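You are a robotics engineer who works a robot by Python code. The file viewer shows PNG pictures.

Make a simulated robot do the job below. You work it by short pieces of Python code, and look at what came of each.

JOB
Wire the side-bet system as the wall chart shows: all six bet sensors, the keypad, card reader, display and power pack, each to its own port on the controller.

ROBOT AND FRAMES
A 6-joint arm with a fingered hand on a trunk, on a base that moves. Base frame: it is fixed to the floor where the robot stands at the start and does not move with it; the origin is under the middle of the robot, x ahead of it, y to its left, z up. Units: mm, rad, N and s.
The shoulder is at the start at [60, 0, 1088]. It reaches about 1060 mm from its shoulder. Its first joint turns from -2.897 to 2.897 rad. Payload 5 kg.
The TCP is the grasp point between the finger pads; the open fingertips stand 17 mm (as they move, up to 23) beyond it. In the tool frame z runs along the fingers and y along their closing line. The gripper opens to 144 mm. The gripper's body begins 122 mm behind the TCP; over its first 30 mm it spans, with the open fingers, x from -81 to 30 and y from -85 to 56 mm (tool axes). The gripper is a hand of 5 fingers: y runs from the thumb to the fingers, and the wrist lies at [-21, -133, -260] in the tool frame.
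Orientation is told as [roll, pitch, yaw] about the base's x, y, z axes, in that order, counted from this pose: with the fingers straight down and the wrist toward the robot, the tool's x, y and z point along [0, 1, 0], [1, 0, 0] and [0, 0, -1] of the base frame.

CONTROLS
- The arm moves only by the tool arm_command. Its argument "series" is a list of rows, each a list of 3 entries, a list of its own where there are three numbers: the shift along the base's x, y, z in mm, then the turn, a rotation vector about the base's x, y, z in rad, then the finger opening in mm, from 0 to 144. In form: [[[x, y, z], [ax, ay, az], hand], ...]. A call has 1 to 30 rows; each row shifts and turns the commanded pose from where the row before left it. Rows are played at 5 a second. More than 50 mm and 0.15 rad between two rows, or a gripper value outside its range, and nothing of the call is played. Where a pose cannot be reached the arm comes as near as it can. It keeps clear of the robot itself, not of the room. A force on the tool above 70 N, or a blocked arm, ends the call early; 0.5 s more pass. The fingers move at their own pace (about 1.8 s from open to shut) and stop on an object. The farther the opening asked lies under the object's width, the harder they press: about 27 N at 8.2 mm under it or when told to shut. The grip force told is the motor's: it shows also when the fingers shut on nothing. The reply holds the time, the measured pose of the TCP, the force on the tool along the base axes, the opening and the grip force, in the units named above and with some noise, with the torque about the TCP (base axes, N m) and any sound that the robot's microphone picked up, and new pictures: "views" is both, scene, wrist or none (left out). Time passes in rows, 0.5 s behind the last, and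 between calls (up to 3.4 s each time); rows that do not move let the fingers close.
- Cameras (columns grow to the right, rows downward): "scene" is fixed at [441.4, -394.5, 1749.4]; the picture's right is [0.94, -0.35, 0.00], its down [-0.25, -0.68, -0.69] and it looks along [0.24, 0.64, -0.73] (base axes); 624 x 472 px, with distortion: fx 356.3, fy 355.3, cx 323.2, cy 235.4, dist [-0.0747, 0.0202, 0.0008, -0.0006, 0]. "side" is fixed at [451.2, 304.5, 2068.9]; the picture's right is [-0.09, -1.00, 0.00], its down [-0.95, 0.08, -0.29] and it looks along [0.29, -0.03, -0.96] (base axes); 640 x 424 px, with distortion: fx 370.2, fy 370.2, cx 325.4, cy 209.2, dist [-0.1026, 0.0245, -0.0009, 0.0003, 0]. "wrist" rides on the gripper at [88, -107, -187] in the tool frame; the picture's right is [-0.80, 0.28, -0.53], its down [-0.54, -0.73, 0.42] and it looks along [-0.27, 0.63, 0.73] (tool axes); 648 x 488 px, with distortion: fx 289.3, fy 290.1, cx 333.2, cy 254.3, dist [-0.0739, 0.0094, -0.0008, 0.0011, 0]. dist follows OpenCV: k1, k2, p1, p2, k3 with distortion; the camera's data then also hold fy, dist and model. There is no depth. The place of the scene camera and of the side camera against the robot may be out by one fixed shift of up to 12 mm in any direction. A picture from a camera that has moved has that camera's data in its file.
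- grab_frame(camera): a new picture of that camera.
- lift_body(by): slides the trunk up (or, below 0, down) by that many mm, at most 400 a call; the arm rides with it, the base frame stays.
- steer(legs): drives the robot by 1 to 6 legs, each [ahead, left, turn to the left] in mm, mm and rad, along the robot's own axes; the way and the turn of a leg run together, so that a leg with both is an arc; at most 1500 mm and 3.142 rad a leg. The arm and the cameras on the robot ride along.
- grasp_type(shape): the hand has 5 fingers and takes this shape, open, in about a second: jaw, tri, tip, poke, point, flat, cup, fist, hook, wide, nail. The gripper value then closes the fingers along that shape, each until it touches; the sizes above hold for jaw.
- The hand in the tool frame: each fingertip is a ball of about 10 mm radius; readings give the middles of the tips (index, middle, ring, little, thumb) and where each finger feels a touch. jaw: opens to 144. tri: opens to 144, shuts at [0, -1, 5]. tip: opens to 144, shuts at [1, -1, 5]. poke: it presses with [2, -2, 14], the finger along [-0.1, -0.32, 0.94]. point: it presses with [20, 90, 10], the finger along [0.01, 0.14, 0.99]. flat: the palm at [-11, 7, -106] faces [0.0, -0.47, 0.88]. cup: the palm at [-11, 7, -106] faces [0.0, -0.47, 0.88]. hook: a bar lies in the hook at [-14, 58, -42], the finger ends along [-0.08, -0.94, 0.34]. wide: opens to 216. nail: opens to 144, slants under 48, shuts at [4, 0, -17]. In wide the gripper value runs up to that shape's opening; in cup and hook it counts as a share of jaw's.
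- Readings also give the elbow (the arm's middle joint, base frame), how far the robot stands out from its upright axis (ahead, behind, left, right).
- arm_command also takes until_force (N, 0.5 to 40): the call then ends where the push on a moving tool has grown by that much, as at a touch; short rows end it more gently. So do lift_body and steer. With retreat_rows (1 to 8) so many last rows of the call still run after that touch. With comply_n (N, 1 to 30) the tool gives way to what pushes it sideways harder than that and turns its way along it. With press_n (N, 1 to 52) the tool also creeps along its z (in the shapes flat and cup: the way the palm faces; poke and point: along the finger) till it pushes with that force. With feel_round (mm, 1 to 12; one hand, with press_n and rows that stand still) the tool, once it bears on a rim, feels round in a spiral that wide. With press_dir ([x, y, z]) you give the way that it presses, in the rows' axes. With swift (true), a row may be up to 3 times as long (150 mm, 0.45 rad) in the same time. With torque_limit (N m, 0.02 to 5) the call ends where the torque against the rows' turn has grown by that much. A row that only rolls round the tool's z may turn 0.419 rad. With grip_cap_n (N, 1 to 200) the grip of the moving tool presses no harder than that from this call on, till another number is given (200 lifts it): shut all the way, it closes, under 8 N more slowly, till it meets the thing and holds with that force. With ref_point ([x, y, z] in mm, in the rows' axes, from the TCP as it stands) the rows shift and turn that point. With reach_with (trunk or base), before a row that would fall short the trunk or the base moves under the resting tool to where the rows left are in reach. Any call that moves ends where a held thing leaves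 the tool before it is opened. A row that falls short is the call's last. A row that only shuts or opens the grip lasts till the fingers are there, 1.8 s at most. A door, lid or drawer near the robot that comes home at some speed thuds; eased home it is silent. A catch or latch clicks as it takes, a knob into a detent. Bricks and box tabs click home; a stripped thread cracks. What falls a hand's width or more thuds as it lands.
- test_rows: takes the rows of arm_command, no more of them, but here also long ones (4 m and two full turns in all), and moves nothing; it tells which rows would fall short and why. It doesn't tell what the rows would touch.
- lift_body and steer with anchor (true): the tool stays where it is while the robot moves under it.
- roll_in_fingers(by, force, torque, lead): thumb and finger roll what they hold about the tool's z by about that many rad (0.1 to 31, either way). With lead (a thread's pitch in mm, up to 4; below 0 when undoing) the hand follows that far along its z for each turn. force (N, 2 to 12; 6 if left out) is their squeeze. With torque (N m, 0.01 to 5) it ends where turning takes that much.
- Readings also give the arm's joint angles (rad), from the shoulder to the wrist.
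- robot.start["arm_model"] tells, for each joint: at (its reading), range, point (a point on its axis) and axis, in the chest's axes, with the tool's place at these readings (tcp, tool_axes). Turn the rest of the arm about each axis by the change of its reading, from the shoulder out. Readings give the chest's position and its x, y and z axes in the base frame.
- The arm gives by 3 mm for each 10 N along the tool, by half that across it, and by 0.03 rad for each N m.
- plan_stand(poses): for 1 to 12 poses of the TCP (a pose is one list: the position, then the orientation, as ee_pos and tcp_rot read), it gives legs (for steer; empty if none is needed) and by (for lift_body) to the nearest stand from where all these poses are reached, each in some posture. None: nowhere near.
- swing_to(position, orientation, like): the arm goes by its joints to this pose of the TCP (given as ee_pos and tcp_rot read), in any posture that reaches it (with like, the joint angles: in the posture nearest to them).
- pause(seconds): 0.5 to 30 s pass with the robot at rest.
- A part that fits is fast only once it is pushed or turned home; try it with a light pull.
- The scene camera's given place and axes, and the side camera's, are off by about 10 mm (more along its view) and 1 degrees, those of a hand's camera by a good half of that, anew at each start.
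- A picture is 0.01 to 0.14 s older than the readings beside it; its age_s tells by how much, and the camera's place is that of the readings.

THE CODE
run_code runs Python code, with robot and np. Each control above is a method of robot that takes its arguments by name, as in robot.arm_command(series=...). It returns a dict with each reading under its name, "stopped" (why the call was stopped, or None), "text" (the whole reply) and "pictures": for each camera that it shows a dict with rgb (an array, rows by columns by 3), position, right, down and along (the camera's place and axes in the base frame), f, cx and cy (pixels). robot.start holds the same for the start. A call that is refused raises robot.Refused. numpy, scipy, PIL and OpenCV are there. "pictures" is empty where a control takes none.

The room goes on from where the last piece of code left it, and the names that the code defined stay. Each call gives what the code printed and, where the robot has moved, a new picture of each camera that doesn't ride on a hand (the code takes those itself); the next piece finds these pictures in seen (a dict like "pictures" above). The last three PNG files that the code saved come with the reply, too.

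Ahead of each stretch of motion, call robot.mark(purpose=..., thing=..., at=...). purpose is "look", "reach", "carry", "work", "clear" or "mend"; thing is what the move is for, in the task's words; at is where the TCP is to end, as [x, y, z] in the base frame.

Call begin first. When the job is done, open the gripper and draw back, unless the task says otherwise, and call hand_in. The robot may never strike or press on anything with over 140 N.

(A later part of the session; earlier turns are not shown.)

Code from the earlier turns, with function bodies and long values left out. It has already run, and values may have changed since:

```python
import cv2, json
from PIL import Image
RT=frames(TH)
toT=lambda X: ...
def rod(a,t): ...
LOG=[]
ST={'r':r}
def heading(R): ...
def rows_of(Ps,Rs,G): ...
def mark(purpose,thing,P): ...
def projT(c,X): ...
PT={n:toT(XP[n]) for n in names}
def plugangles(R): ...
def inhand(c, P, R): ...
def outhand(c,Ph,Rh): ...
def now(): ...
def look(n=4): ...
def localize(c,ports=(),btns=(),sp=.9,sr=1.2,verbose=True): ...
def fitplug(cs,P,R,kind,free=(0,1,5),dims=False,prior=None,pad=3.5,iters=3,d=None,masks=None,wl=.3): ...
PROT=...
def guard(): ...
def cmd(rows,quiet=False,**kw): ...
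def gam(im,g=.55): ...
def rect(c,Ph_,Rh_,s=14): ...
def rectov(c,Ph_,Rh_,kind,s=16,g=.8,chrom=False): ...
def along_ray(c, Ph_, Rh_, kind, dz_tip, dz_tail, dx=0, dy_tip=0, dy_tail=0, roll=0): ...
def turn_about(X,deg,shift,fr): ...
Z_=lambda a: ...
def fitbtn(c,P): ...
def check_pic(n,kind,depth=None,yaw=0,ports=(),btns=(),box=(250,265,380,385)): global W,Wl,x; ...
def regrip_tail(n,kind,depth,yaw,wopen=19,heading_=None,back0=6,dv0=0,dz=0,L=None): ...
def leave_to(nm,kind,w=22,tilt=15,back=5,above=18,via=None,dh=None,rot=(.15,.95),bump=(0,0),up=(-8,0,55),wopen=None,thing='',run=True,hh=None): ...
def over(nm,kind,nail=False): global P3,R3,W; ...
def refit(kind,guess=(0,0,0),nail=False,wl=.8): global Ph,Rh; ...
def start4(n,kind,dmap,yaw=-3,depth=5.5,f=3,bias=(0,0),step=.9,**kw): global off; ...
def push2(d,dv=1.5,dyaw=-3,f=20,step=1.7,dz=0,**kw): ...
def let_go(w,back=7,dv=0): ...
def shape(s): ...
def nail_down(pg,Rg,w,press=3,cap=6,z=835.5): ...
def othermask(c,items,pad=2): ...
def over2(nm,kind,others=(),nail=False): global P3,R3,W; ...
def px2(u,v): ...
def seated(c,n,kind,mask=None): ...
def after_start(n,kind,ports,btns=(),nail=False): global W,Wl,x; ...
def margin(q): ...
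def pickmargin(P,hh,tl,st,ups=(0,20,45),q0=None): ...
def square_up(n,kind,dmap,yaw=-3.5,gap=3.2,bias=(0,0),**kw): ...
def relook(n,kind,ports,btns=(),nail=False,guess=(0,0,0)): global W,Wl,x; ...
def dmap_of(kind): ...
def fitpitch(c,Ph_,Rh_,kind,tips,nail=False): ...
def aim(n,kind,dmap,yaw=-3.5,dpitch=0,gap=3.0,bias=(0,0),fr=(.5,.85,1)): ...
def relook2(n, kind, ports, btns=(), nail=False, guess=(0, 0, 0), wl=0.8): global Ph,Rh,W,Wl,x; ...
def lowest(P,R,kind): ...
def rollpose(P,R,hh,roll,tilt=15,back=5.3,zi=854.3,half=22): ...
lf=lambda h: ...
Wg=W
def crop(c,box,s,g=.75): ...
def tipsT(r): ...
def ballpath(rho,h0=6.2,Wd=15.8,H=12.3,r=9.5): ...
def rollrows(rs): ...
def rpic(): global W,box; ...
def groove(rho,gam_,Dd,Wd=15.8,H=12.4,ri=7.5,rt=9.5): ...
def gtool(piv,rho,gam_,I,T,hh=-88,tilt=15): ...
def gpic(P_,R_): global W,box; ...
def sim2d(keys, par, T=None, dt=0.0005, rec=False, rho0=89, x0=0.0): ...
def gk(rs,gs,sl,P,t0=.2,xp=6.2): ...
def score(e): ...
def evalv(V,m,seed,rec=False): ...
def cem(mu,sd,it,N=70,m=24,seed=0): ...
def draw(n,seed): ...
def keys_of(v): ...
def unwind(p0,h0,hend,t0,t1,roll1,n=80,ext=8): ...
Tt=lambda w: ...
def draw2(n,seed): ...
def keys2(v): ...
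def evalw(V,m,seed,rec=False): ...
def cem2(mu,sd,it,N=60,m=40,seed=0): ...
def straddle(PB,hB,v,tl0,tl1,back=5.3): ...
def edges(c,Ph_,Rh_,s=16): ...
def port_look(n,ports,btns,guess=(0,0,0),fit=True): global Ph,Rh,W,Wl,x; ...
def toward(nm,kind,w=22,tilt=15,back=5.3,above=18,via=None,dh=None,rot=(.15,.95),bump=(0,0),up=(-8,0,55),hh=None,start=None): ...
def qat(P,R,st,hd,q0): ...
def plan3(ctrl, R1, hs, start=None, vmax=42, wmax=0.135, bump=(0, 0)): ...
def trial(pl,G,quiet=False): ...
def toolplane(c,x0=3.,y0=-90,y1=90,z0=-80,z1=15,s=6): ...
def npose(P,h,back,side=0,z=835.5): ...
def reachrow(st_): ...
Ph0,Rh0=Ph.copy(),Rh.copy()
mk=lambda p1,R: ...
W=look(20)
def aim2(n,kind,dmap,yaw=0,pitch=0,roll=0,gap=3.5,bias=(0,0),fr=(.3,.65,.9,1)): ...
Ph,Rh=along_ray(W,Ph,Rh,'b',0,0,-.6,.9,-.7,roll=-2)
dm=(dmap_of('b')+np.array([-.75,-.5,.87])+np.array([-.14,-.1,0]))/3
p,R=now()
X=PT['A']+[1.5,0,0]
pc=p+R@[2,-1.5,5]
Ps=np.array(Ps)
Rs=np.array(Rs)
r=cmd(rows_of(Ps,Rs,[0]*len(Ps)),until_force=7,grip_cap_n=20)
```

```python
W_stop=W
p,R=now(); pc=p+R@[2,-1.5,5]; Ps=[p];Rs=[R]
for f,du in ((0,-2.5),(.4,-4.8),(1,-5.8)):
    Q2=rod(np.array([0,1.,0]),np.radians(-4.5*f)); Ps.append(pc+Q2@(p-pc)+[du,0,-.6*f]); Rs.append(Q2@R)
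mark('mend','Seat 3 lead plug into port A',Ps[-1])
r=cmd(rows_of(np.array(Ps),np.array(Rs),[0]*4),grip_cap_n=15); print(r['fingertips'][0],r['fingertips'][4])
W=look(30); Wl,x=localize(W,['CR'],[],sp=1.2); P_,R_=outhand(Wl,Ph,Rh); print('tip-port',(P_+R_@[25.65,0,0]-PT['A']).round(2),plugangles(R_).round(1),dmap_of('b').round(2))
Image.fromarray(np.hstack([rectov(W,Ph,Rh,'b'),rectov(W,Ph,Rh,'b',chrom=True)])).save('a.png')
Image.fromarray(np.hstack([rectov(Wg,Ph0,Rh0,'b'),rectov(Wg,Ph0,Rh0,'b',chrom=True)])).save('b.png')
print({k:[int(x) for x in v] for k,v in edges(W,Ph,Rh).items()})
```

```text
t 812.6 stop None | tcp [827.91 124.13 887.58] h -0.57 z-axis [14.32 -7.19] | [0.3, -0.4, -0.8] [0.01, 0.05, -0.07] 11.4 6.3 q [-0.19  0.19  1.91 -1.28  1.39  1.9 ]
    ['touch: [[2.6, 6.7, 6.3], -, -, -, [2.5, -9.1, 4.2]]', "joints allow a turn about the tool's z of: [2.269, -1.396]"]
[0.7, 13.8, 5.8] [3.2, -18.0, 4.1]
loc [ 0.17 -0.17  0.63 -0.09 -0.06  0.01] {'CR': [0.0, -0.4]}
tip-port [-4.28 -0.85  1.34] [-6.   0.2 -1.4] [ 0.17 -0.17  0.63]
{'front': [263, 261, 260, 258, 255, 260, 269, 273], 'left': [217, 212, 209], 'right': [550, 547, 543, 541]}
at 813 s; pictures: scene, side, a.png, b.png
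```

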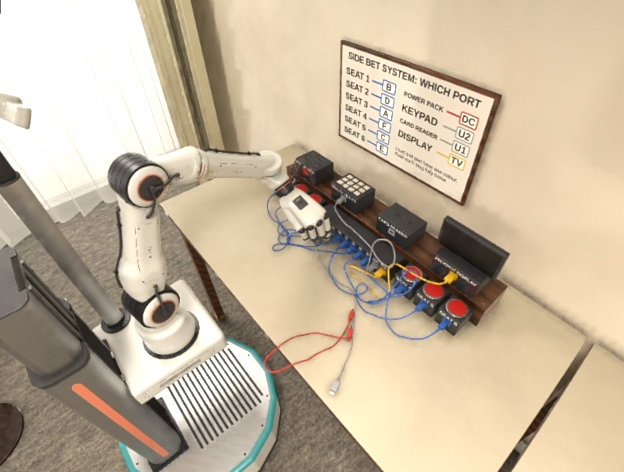

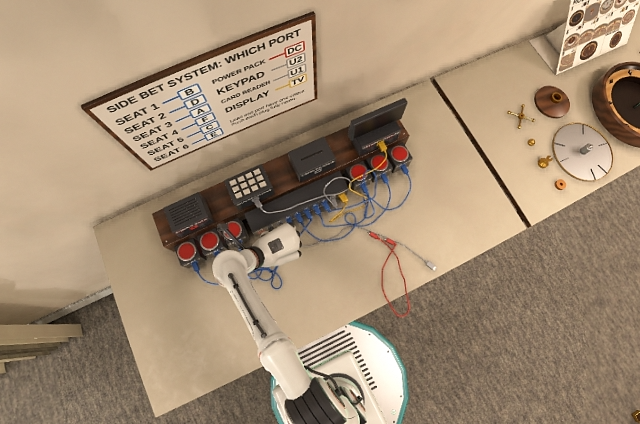

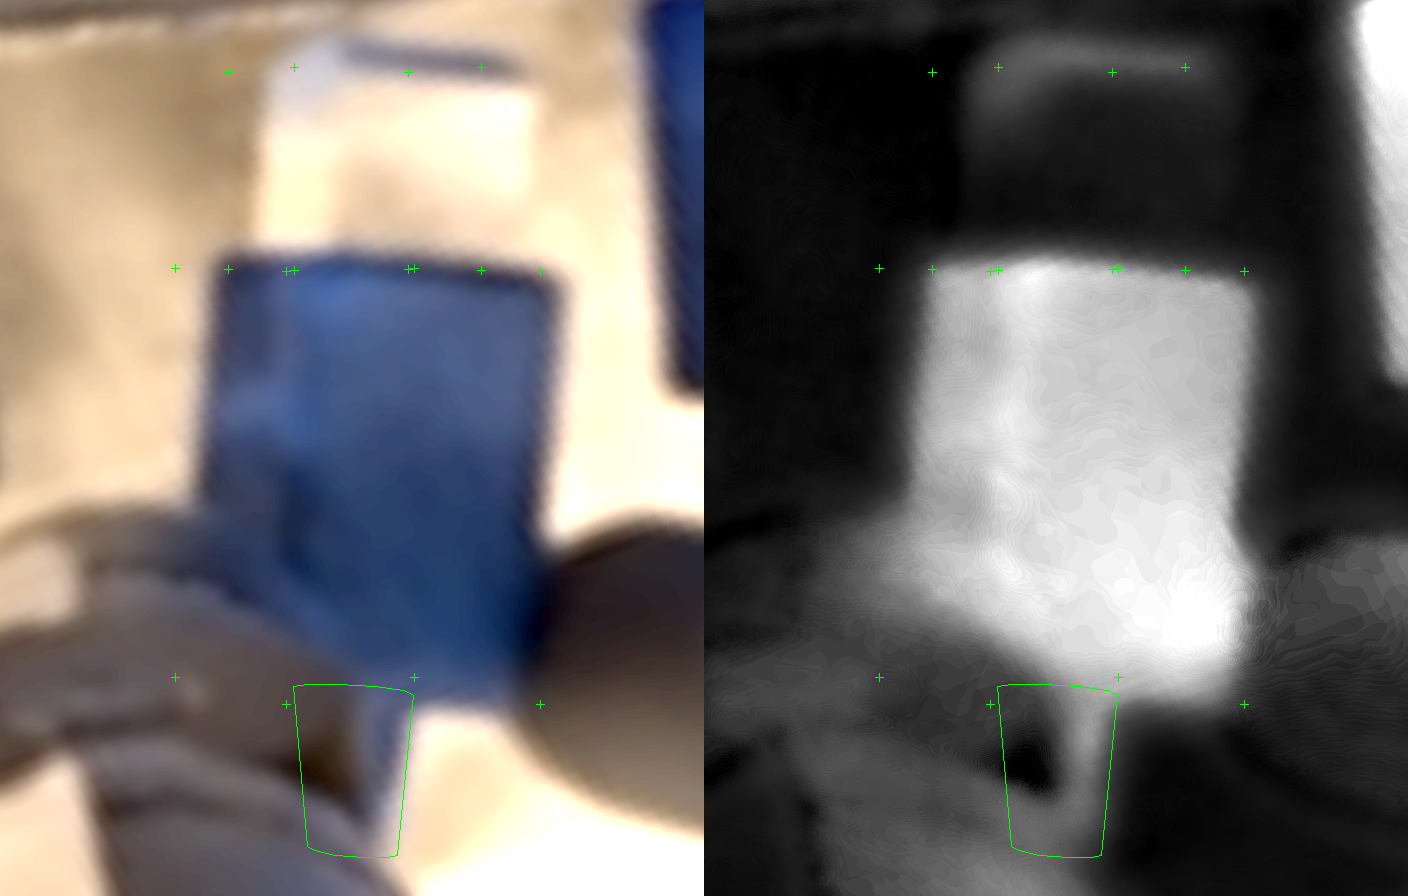

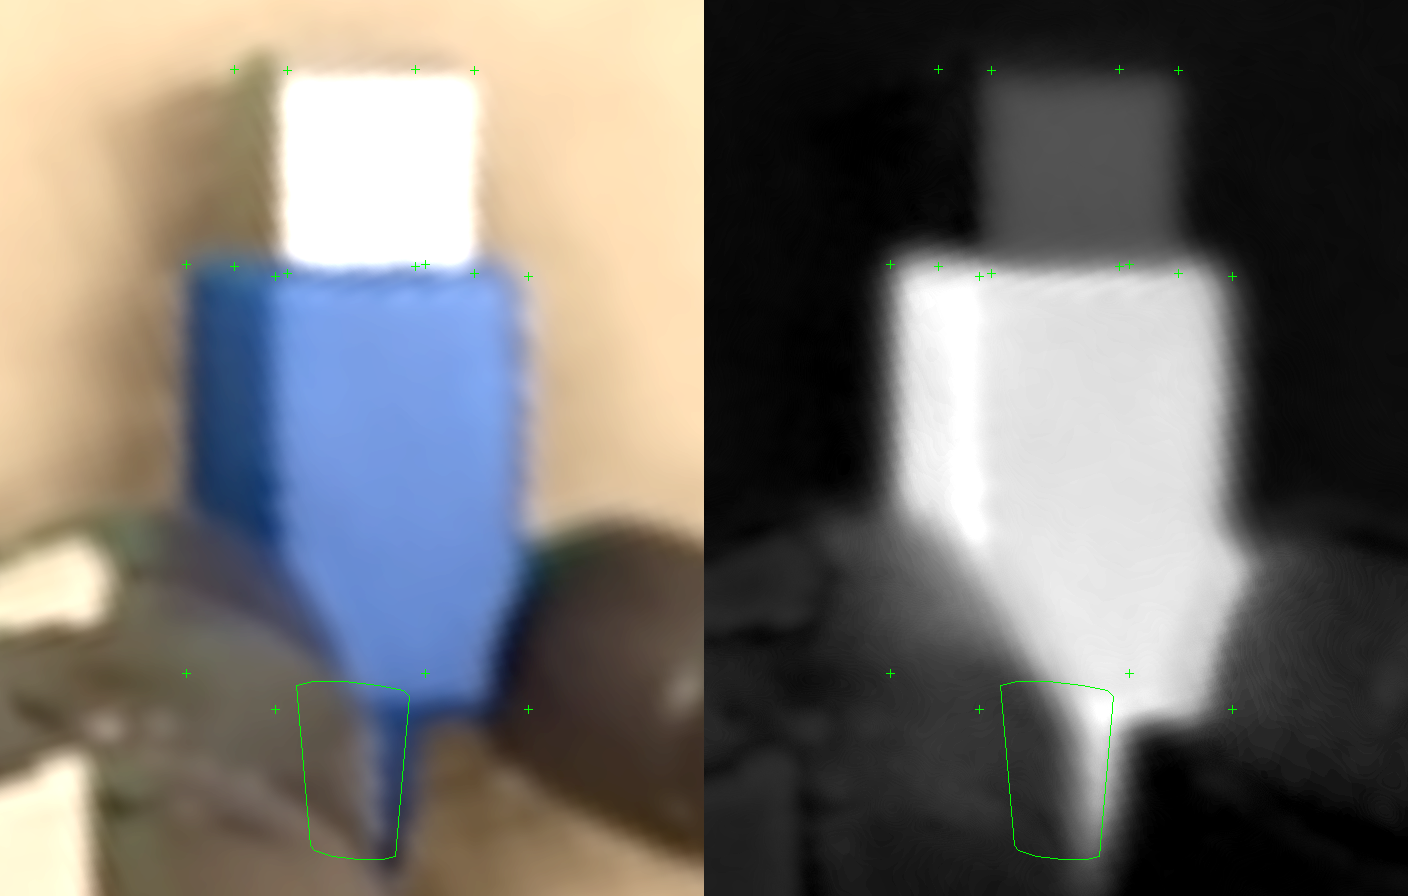

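```python
import inspect
port_look('A',['CR'],[],fit=False)
P_,R_=outhand(W,Ph,Rh); m=projT(W,P_); print(m, RT@W['position'], now()[0])
x0=int(m[0]-90); y0=int(m[1]-80)
im=cv2.resize(np.ascontiguousarray(W['rgb'][y0:y0+140,x0:x0+180]),None,fx=6,fy=6,interpolation=cv2.INTER_CUBIC)
Image.fromarray(gam(im,.6)).save('b.png')
Image.fromarray(gam(W['rgb'],.7)).save('c.png')
```

```text
loc [ 0.17 -0.17  0.63 -0.09 -0.06  0.01] {'CR': [0.0, -0.4]}
tip-port [-4.28 -0.85  1.34] [-6.   0.2 -1.4] [ 0.17 -0.17  0.63]
{'front': [261, 260, 259, 257, 255, 261, 268, 273], 'left': [216, 212, 209], 'right': [549, 547, 544, 541]} 6.3 [[2.6, 6.7, 6.3], None, None, None, [2.5, -9.1, 4.2]]
[313.02 316.51] [ 870.38  252.66 1079.79] [827.91 124.13 887.58]
at 813 s; pictures: a.png, b.png, c.png
```

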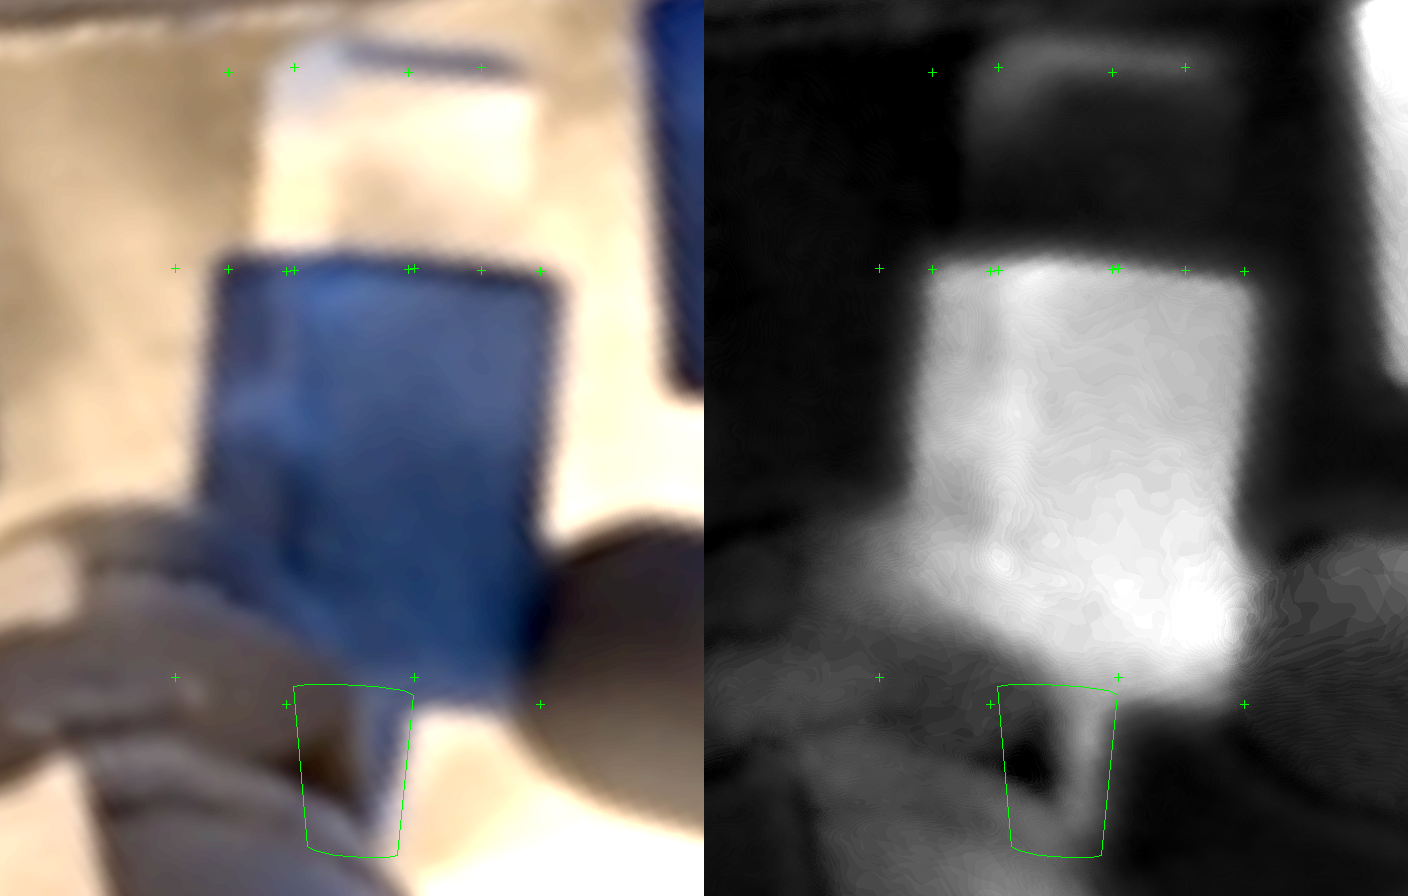

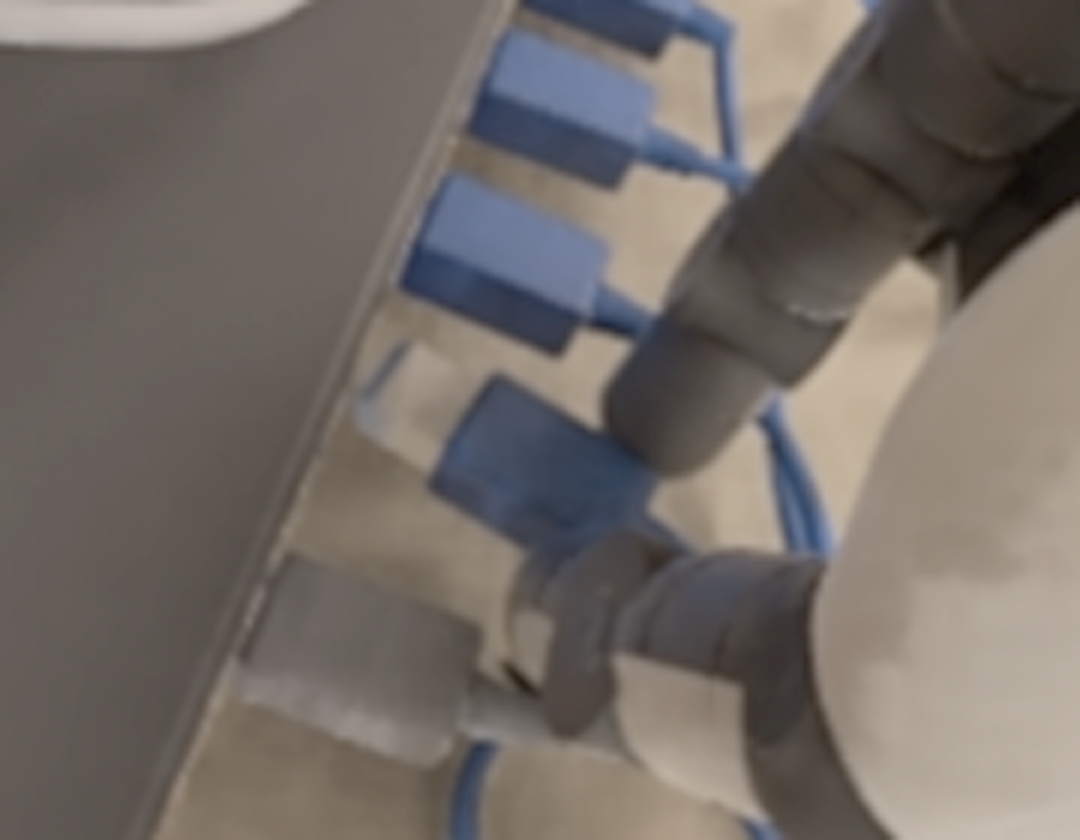

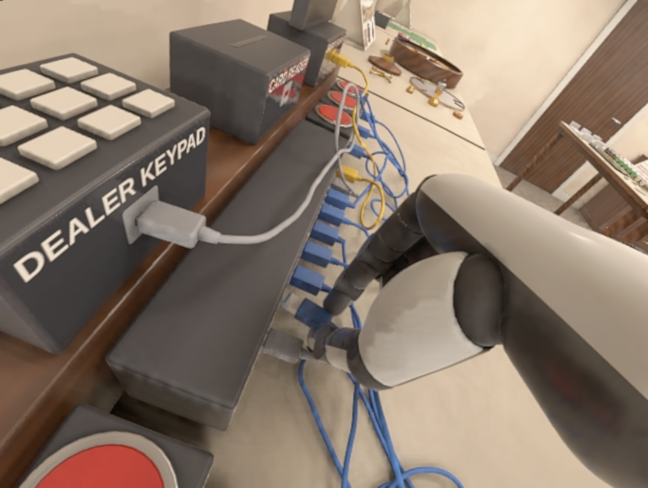

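```python
for rows,kw,r in LOG[-16:]:
    tot=np.sum([toT(x[0]) for x in rows],0)
    print(len(rows),tot.round(1),kw,'| tcp',toT(r['ee_pos']).round(1),'F',toT(r['wrist_force']).round(1),'T',toT(r['torque']).round(3),'w',r['gripper_width'],r['grip_force'],(r['stopped'] or '')[:30],r.get('touch'))
PB=PT['B']+[-1.5-13.15,0,0]; a,b=inhand(Wl,PB,np.eye(3))
print({k:[int(x) for x in v] for k,v in edges(W,a,b).items()})
Image.fromarray(np.hstack([rectov(W,a,b,'b'),rectov(W,a,b,'b',chrom=True)])).save('a.png')
print(ST['r']['fingertips'])
```

```text
4 [  0.9   0.7 -16.1] {'until_force': 4} | tcp [770.9 486.  858.7] F [ 0.4 -0.7 -0.3] T [ 0.01 -0.   -0.03] w 21.8 0.0  None
3 [0. 0. 0.] {'press_n': 4, 'press_dir': [0, 0, -1], 'grip_cap_n': 200} | tcp [770.4 486.3 857.5] F [ 0.4 -0.1  4.4] T [-0.01  0.07  0.02] w 11.7 27.1  [[1.3, 7.1, 5.1], None, None, None, [-0.8, -10.1, 5.3]]
17 [  56.8 -394.5   29.7] {} | tcp [827.5  91.2 886. ] F [ 0.5  0.1 -0.8] T [-0.04 -0.03 -0.01] w 11.6 12.4  [[2.2, 6.7, 5.2], None, None, None, [1.2, -8.8, 3.7]]
3 [ 7.7  0.7 -0.6] {} | tcp [834.9  92.8 885.5] F [-0.3 -0.7 -0.9] T [ 0.02 -0.03  0.01] w 11.8 12.1  [[1.7, 8.0, 4.6], None, None, None, [2.1, -8.3, 3.9]]
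12 [ 9.2 -0.4 -0. ] {'until_force': 3.3, 'grip_cap_n': 15} | tcp [841.   91.1 885.7] F [-0.8 -0.9  0.5] T [0.02 0.05 0.  ] w 13.8 10.1 stopped in row 11: the force o [[2.1, 7.3, 5.2], None, None, None, [0.8, -8.9, 4.0]]
9 [14.5  0.  -0.1] {'until_force': 20, 'grip_cap_n': 22} | tcp [852.6  89.1 885.7] F [-10.1  -2.6   2. ] T [-0.04  0.04  0.  ] w 12.8 21.9  [[0.8, 9.0, 5.4], None, None, None, [-1.5, -6.9, 3.9]]
3 [-6.   1.5  0. ] {'grip_cap_n': 200} | tcp [850.9  93.  885.1] F [ 1.  -0.9  1.7] T [-0.04 -0.03  0.05] w 16.5 0.1  [[0.5, 18.1, 4.6], None, None, None, None]
25 [-273.   162.1   -8.6] {} | tcp [577.7 255.3 876.8] F [ 0.   0.1 -0.1] T [-0.04 -0.03  0.03] w 20.6 0.0  None
4 [  0.2   0.  -18. ] {'until_force': 4} | tcp [577.7 254.8 859.3] F [-0.4 -0.1  0.2] T [-0.01 -0.02  0.01] w 20.6 0.1  None
3 [0. 0. 0.] {'press_n': 4, 'press_dir': [0, 0, -1], 'grip_cap_n': 200} | tcp [577.8 254.8 858.3] F [ 0.3 -1.6  3.6] T [-0.1   0.02 -0.03] w 10.5 26.7  [[0.7, 7.6, 4.6], None, None, None, [-0.8, -11.0, 4.9]]
27 [ 243.6 -134.3   30.2] {} | tcp [821.5 119.6 885.6] F [-0.2  0.8 -0.9] T [-0.01 -0.07  0.03] w 9.2 13.3  [[4.6, 7.3, 6.4], None, None, None, [1.7, -9.3, 3.8]]
4 [ 6.8  0.8 -0.1] {} | tcp [827.8 123.2 886.6] F [ 0.6 -0.6 -0.1] T [0.   0.01 0.  ] w 9.7 12.2  [[2.1, 7.3, 5.8], None, None, None, [2.1, -8.5, 4.8]]
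13 [11.  -0.5 -0.8] {'until_force': 4, 'grip_cap_n': 15} | tcp [835.2 120.8 885.8] F [-2.3 -2.2  0.1] T [-0.01  0.04 -0.08] w 11.7 12.6 stopped in row 11: the force o [[2.0, 9.5, 6.3], None, None, None, [-0.2, -8.6, 4.3]]
6 [5.2 1.9 0. ] {'until_force': 7, 'grip_cap_n': 20} | tcp [833.2 121.4 886.2] F [-5.6 -0.9  0.6] T [-0.03  0.02 -0.18] w 11.3 19.8 stopped in row 5: the force on [[4.4, 10.7, 7.7], None, None, None, [2.5, -7.9, 4.1]]
9 [5.6 0.7 3.1] {'until_force': 7, 'grip_cap_n': 20} | tcp [834.1 123.6 888.8] F [-3.8 -1.1  0.2] T [ 0.02  0.05 -0.08] w 11.3 19.8 stopped in row 8: the force on [[3.8, 7.7, 6.3], None, None, None, [1.7, -7.5, 3.3]]
3 [-6.2  0.  -0.8] {'grip_cap_n': 15} | tcp [827.8 125.2 886.4] F [ 0.1 -0.5 -0.8] T [ 0.03  0.04 -0.07] w 11.4 6.3  [[2.6, 6.7, 6.3], None, None, None, [2.5, -9.1, 4.2]]
{'front': [267, 266, 266, 261, 260, 257, 263, 265], 'left': [163, 163, 164], 'right': [551, 549, 545, 544]}
[[0.7, 13.8, 5.8], [-11.9, -3.3, -84.0], [-34.9, -6.4, -94.4], [-53.0, -8.2, -101.3], [3.2, -18.0, 4.1]]
at 813 s; pictures: a.png
```

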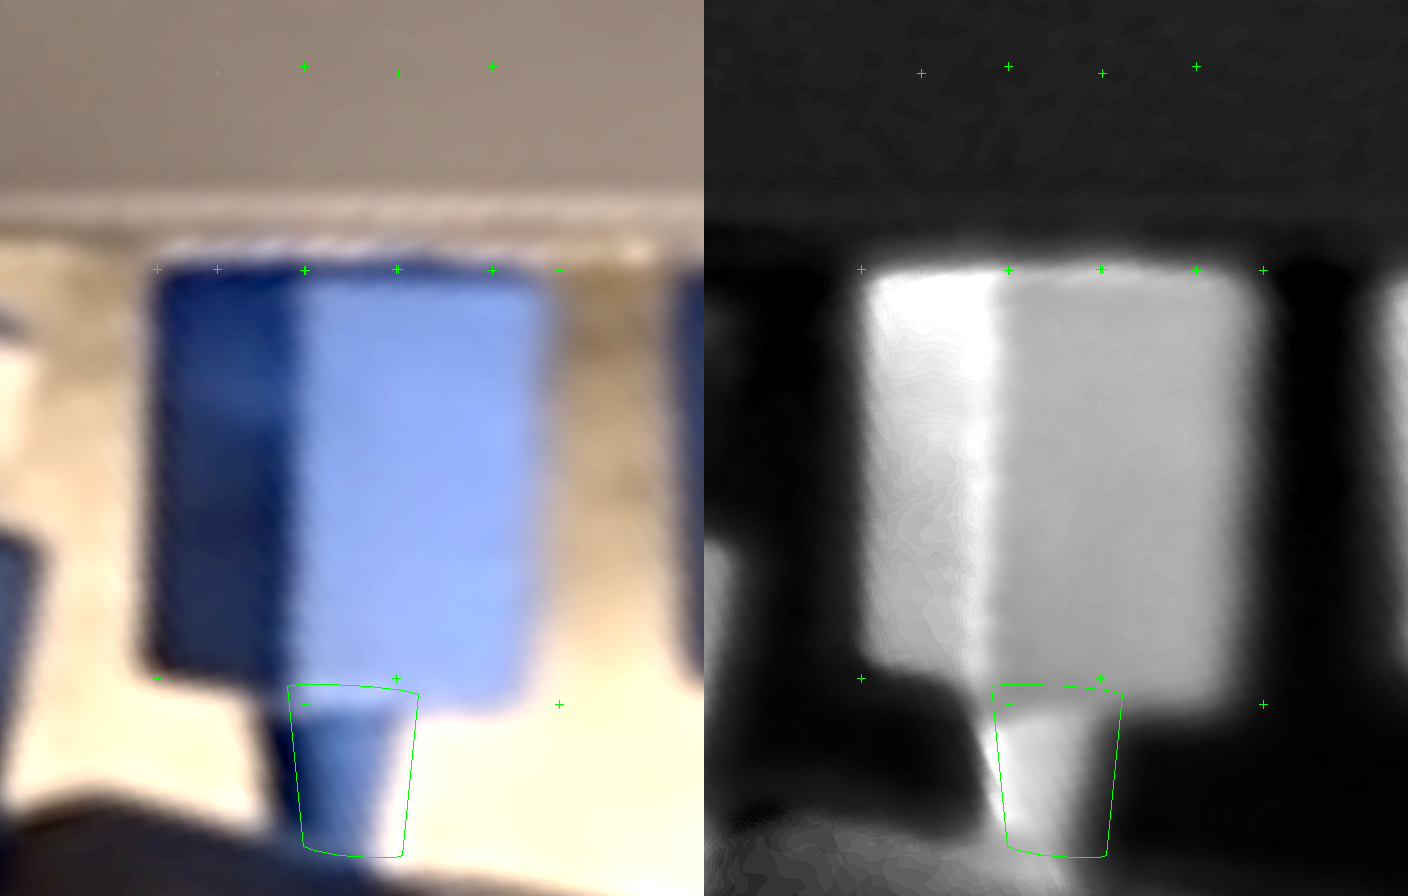

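```python
g=robot.grab_frame(camera='wrist'); print([k for k in g]); print(g['text'][:900])
print('Ph',Ph.round(2)); print(Rh.round(3)); print(now()[1].round(3))
```

```text
['stopped', 'text', 'taken', 'pictures']
taken
Ph [11.47 -0.78 11.43]
[[ 0.96  0.09  0.25]
 [ 0.06 -0.99  0.09]
 [ 0.26 -0.07 -0.96]]
[[ 0.97 -0.04  0.25]
 [-0.01 -0.99 -0.12]
 [ 0.25  0.12 -0.96]]
at 813 s; pictures: none, as the robot has not moved
```

```python
def touchavg(n=10):
    A=[]
    for i in range(n):
        r=robot.pause(seconds=.5); t=r.get('touch')
        if t and t[0] and t[4]: A.append(np.r_[r['fingertips'][0],r['fingertips'][4],t[0],t[4],r['grip_force'],r['gripper_width'],toT(r['wrist_force'])])
    A=np.array(A); print(len(A)); print(A.mean(0).round(2)); print(A.std(0).round(2)); return A
TA=touchavg(10); m=TA.mean(0); ni=m[6:9]-m[0:3]; nt=m[9:12]-m[3:6]; R=now()[1]
print('index normal',ni.round(2),np.linalg.norm(ni),(R@ni/np.linalg.norm(ni)).round(3)); print('thumb normal',nt.round(2),np.linalg.norm(nt),(R@nt/np.linalg.norm(nt)).round(3))
print('in plug frame: index',(Rh.T@(m[6:9]-Ph)).round(1),'thumb',(Rh.T@(m[9:12]-Ph)).round(1),'centres',(Rh.T@(m[0:3]-Ph)).round(1),(Rh.T@(m[3:6]-Ph)).round(1))
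```

```text
10
[  0.7   13.8    5.8    1.58 -18.36   4.82   1.77   6.96   6.07   0.43  -9.09   4.6    6.86  10.65   0.09   0.14   0.  ]
[0.   0.   0.   0.89 0.12 0.75 0.25 0.33 0.3  0.61 0.26 0.55 0.22 0.39 0.5  0.3  0.38]
index normal [ 1.07 -6.84  0.27] 6.928448599794907 [ 0.2   0.97 -0.12]
thumb normal [-1.15  9.27 -0.22] 9.343650250303682 [-0.17 -0.98  0.11]
in plug frame: index [-10.2  -8.1   3.4] thumb [-12.9   7.8   3. ] centres [-10.9 -15.    4.1] [-12.4  17.1   2.2]
at 818 s; pictures: scene, side
```

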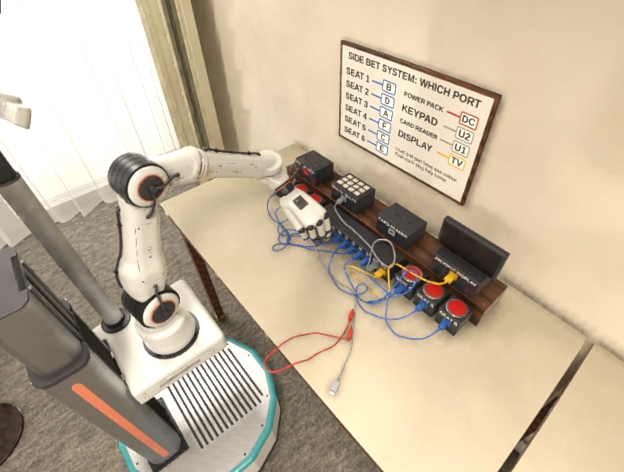

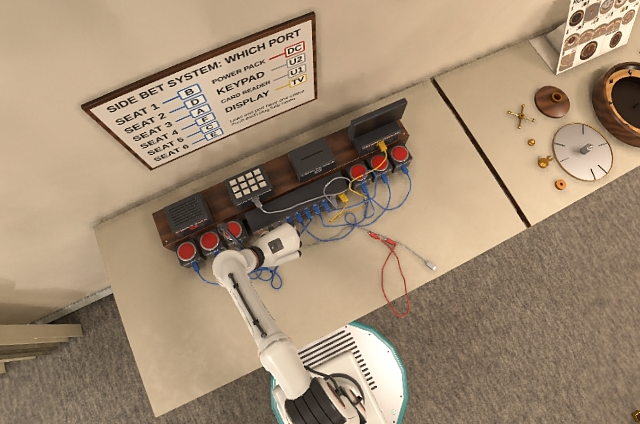

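```python
print(TA[:,3:12].round(1)); print(TA[:,12:14].T)
Ph_old,Rh_old=Ph.copy(),Rh.copy()
Ph,Rh=along_ray(W,Ph,Rh,'b',0,0,.5,-3.0,.3,roll=-5)
port_look('A',['CR'],[],fit=False)
m=TA[-6:].mean(0); print('in plug frame: index',(Rh.T@(m[6:9]-Ph)).round(1),'thumb',(Rh.T@(m[9:12]-Ph)).round(1),'centres',(Rh.T@(m[0:3]-Ph)).round(1),(Rh.T@(m[3:6]-Ph)).round(1))
```

```text
[[  3.2 -18.    4.1   2.    6.7   6.6   1.7  -8.8   4.1]
 [  2.8 -18.4   3.5   2.3   7.1   6.3   0.7  -9.4   3.7]
 [  2.8 -18.4   3.5   1.8   7.6   6.1   1.3  -9.2   3.8]
 [  1.  -18.4   5.3   1.4   7.1   6.2  -0.2  -8.9   5.5]
 [  1.  -18.4   5.3   1.9   6.9   5.9   0.3  -8.7   4.4]
 [  1.  -18.4   5.3   1.7   7.2   6.3   0.1  -9.1   4.9]
 [  1.  -18.4   5.3   1.9   7.    6.    0.1  -9.3   4.9]
 [  1.  -18.4   5.3   1.5   7.    5.5  -0.3  -9.5   5. ]
 [  1.  -18.4   5.3   1.6   6.7   5.7   0.2  -8.8   4.7]
 [  1.  -18.4   5.3   1.6   6.3   6.1   0.4  -9.2   5. ]]
[[ 7.2  6.5  6.9  6.7  6.9  6.7  6.9  6.6  7.   7.2]
 [11.1 11.3 11.3 10.4 10.4 10.4 10.4 10.4 10.4 10.4]]
loc [-0.   -0.25  0.78 -0.1  -0.08 -0.03] {'CR': [0.2, -0.5]}
tip-port [-4.33 -3.96  1.57] [-10.4   0.3  -6.4] [-0.   -0.25  0.79]
{'front': [305, 304, 300, 291, 285, 282, 288, 291], 'left': [200, 177, 179], 'right': [498, 498, 499, 497]} 6.3 [[2.6, 6.7, 6.3], None, None, None, [2.5, -9.1, 4.2]]
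in plug frame: index [-10.3  -8.1   2.9] thumb [-14.3   7.5   3.4] centres [-10.3 -15.1   2.7] [-14.7  16.8   3.1]
at 818 s; pictures: a.png
```

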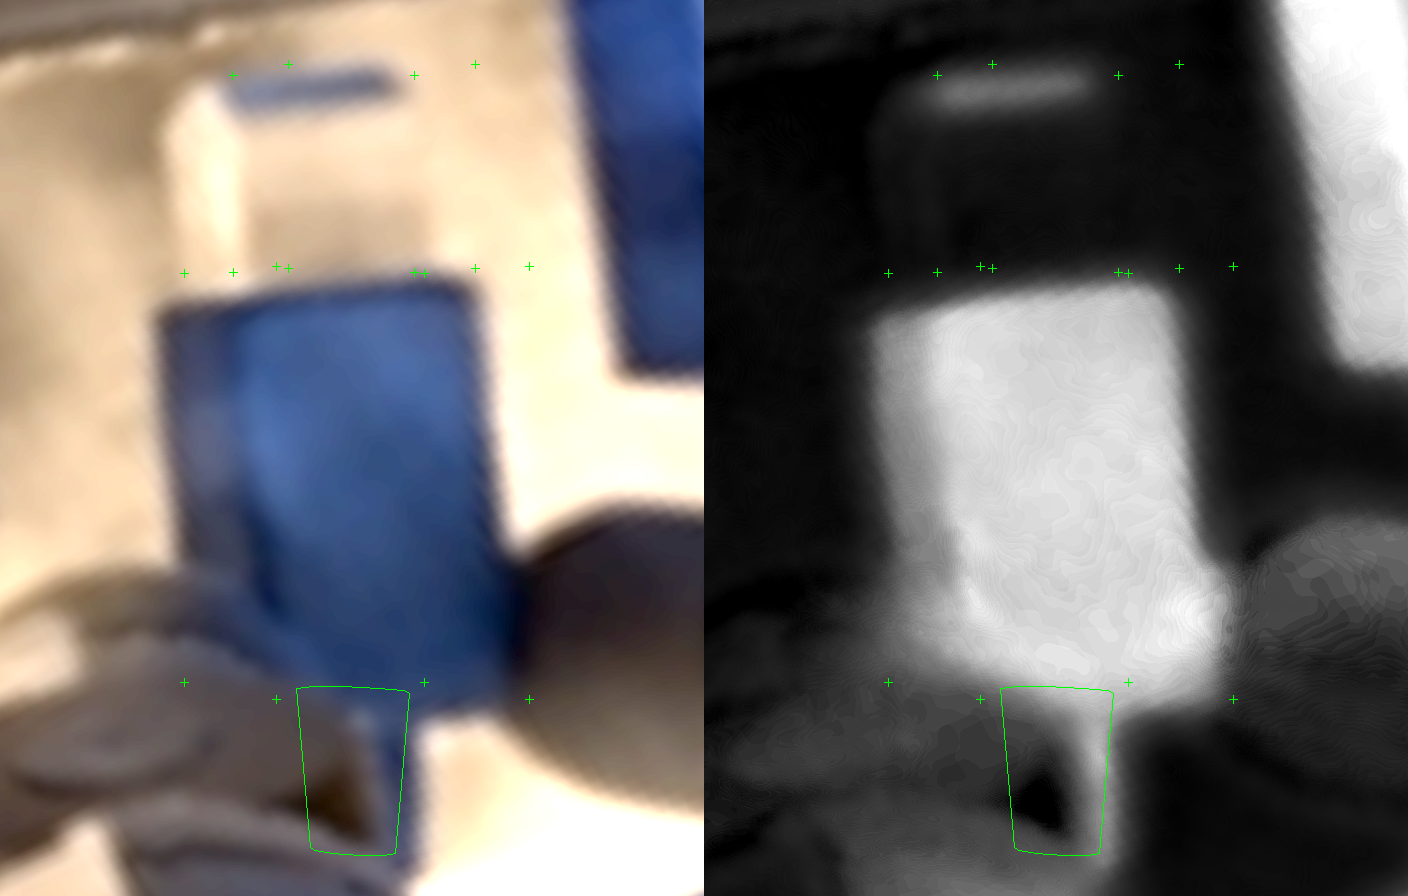

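```python
ST['r']=dict(ST['r']); ST['r']['fingertips']=[list(TA[-1,0:3])]+ST['r']['fingertips'][1:4]+[list(TA[-1,3:6])]
Ph,Rh=along_ray(W,Ph,Rh,'b',0,0,-1.2,4.3,-.8,roll=0)
port_look('A',['CR'],[],fit=False)
W=look(40); P0,R0=outhand(W,Ph,Rh)
for pr in ([1,1,.4,3,3,3],[1,1,.4,6,6,6]):
    P1,R1,d1,q=fitplug(W,P0,R0,'b',free=(0,1,2,3,4,5),prior=pr,iters=2); print((P1-P0).round(2),plugangles(R1).round(1),'tip',(P1+R1@[25.65,0,0]-PT['A']).round(2),round(q,2))
# sub-pixel edge slopes in the rectified picture
def eslopes(c,a,b,s=16):
    im=rect(c,a,b,s).astype(float); L=np.log(im[...,0]+8); g0=cv2.GaussianBlur(L,(0,0),2); gy,gx=np.gradient(g0); out={}
    def ridge(G,rng,lo,hi,ax):
        pts=[]
        for t in rng:
            v=np.abs(G[lo:hi,t] if ax==0 else G[t,lo:hi]); v=np.clip(v-.5*v.max(),0,None); pts.append(lo+(v*np.arange(len(v))).sum()/v.sum())
        k=np.polyfit(list(rng),pts,1); return round(np.degrees(np.arctan(k[0])),1),round(np.mean(pts))
    out['topfront']=ridge(gy,range(305,495,3),230,320,0); out['leftfront']=ridge(gy,range(215,270,2),230,320,0)
    out['left']=ridge(gx,range(310,470,3),150,240,1); out['right']=ridge(gx,range(310,500,3),480,570,1); return out
print(eslopes(W,Ph,Rh))
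```

```text
loc [-0.   -0.25  0.78 -0.1  -0.08 -0.03] {'CR': [0.2, -0.5]}
tip-port [-4.88  0.47  1.09] [-3.6 -0.4 -6.4] [-0.   -0.25  0.79]
{'front': [281, 279, 280, 273, 271, 273, 273, 282], 'left': [206, 203, 200], 'right': [515, 515, 513, 512]} 6.3 [[2.6, 6.7, 6.3], None, None, None, [2.5, -9.1, 4.2]]
[-0.49 -0.29 -0.01] [ -4.5  -6.9 -12.7] tip [-5.59  0.07 -2.6 ] 1.18
[-0.63 -0.34  0.  ] [ -5.   -8.5 -12.9] tip [-5.83 -0.19 -3.28] 1.17
{'topfront': (np.float64(1.2), 270), 'leftfront': (np.float64(2.4), 270), 'left': (np.float64(-1.4), 194), 'right': (np.float64(-1.0), 517)}
at 818 s; pictures: a.png
```

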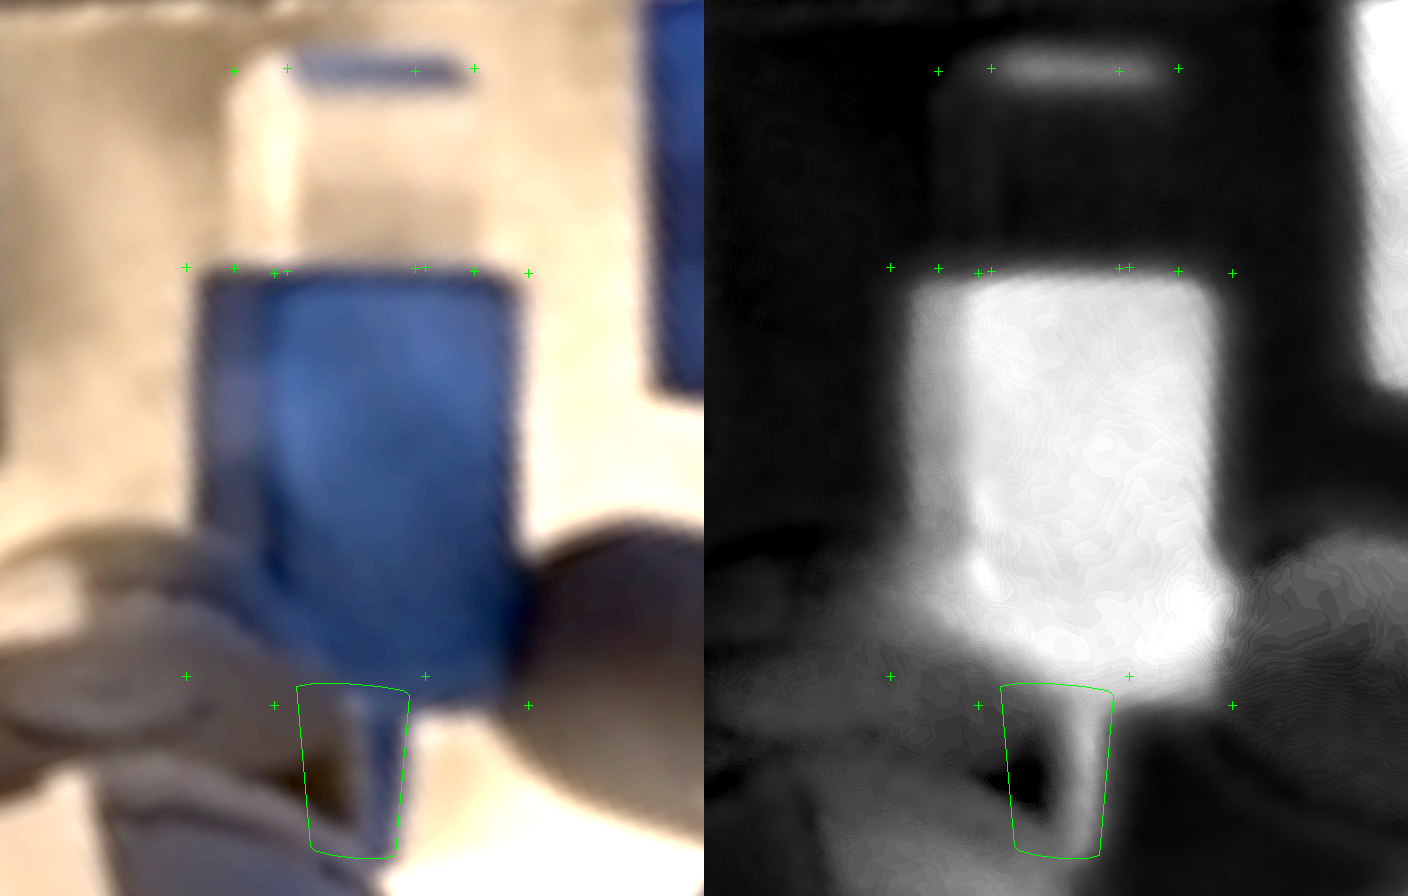

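```python
Ph,Rh=along_ray(W,Ph,Rh,'b',-.75,.1,0,-.1,.3,roll=0)
P_,R_=outhand(Wl,Ph,Rh); print((P_+R_@[25.65,0,0]-PT['A']).round(2),plugangles(R_).round(1)); dm=dmap_of('b'); print(dm)
rows=aim2('A','b',dm,yaw=-2.5,pitch=0,roll=0,gap=3.0,bias=(0.1,.3))
t=robot.test_rows(series=rows); print(t['text'][:200])
mark('carry','Seat 3 lead to port A',now()[0]+[8,0,0])
r=cmd(rows)
port_look('A',['CR'],[],fit=False); print(eslopes(W,Ph,Rh)); print(r['fingertips'][0],r['fingertips'][4],now()[0].round(1),heading(now()[1]))
```

```text
[-4.91 -0.08  0.39] [-4.8 -1.4 -6.4]
[-0.   -0.25  0.79]
   move tip [ 1.91  0.18 -0.09] turn [ 6.3 -1.9  2.3] tcp to [829.5 121.8 886.3]
every row is in reach
fingertips at the last pose, as now bent (base frame): [[739.0, 399.0, 881.0], [698.0, 402.0, 963.0], [673.0, 396.0, 966.0], [654.0, 391.0, 968.0], [728.0, 429.0, 881.0]]
Traceback (most recent call last):
  File "code473", line 6, in <module>
    r=cmd(rows)
  File "code91", line 9, in cmd
    guard()
    ~~~~~^^
  File "code91", line 7, in guard
    assert not bad, bad
           ^^^^^^^
AssertionError: ['R0']
at 818 s; pictures: scene, side
```

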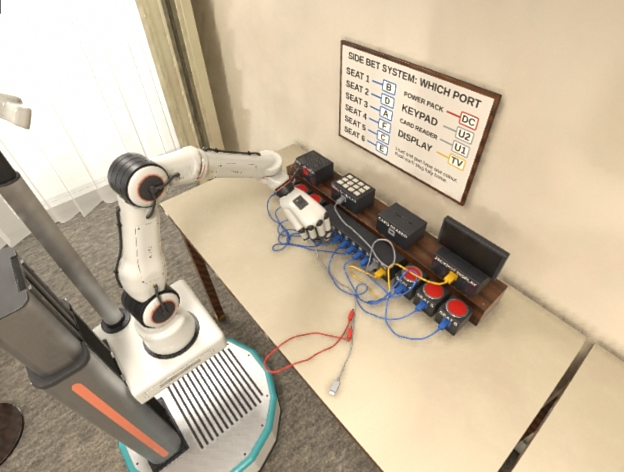

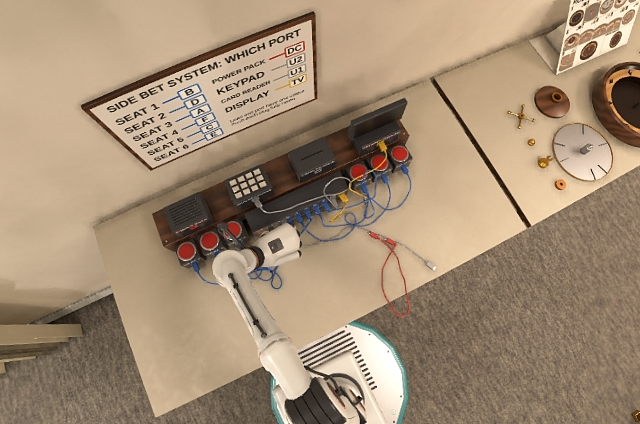

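```python
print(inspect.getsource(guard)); print(list(PROT)); R0=PROT['R0'].copy(); guard()
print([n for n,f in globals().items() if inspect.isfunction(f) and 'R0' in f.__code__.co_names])
port_look('A',['CR'],[],fit=False); dm=dmap_of('b'); rows=aim2('A','b',dm,yaw=-2.5,pitch=0,roll=0,gap=3.0,bias=(0.1,.3)); print(rows)
```

```text
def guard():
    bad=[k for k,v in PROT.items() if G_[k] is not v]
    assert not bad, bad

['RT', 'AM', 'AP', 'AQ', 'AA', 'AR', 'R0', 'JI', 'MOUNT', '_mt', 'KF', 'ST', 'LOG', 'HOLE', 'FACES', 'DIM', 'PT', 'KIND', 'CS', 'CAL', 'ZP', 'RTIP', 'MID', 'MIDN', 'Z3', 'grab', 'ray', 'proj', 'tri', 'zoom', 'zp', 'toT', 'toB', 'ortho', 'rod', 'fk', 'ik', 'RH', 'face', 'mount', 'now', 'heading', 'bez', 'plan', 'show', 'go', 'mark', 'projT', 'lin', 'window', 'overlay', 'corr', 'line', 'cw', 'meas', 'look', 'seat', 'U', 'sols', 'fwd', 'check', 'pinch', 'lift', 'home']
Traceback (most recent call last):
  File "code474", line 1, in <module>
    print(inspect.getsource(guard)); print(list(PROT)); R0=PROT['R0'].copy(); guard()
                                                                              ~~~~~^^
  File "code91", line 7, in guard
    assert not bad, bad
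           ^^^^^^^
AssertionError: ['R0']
at 818 s; pictures: none, as the robot has not moved
```

```python
R0=PROT['R0']; guard()
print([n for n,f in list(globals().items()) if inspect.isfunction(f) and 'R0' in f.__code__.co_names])
port_look('A',['CR'],[],fit=False); dm=dmap_of('b'); rows=aim2('A','b',dm,yaw=-2.5,pitch=0,roll=0,gap=3.0,bias=(0.1,.3)); print(rows)
```

```text
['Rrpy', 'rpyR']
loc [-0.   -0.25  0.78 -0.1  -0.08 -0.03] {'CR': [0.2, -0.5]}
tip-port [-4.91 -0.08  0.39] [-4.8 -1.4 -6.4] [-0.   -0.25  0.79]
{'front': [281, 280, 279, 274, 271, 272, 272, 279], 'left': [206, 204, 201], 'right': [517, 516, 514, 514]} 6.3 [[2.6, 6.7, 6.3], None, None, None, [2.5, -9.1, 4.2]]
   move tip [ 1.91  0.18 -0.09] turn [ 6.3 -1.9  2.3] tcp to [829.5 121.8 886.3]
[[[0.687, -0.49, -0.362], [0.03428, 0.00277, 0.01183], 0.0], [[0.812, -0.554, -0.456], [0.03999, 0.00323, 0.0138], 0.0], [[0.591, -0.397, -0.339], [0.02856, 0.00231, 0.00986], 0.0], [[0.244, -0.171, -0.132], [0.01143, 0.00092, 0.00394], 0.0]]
at 818 s; pictures: a.png
```

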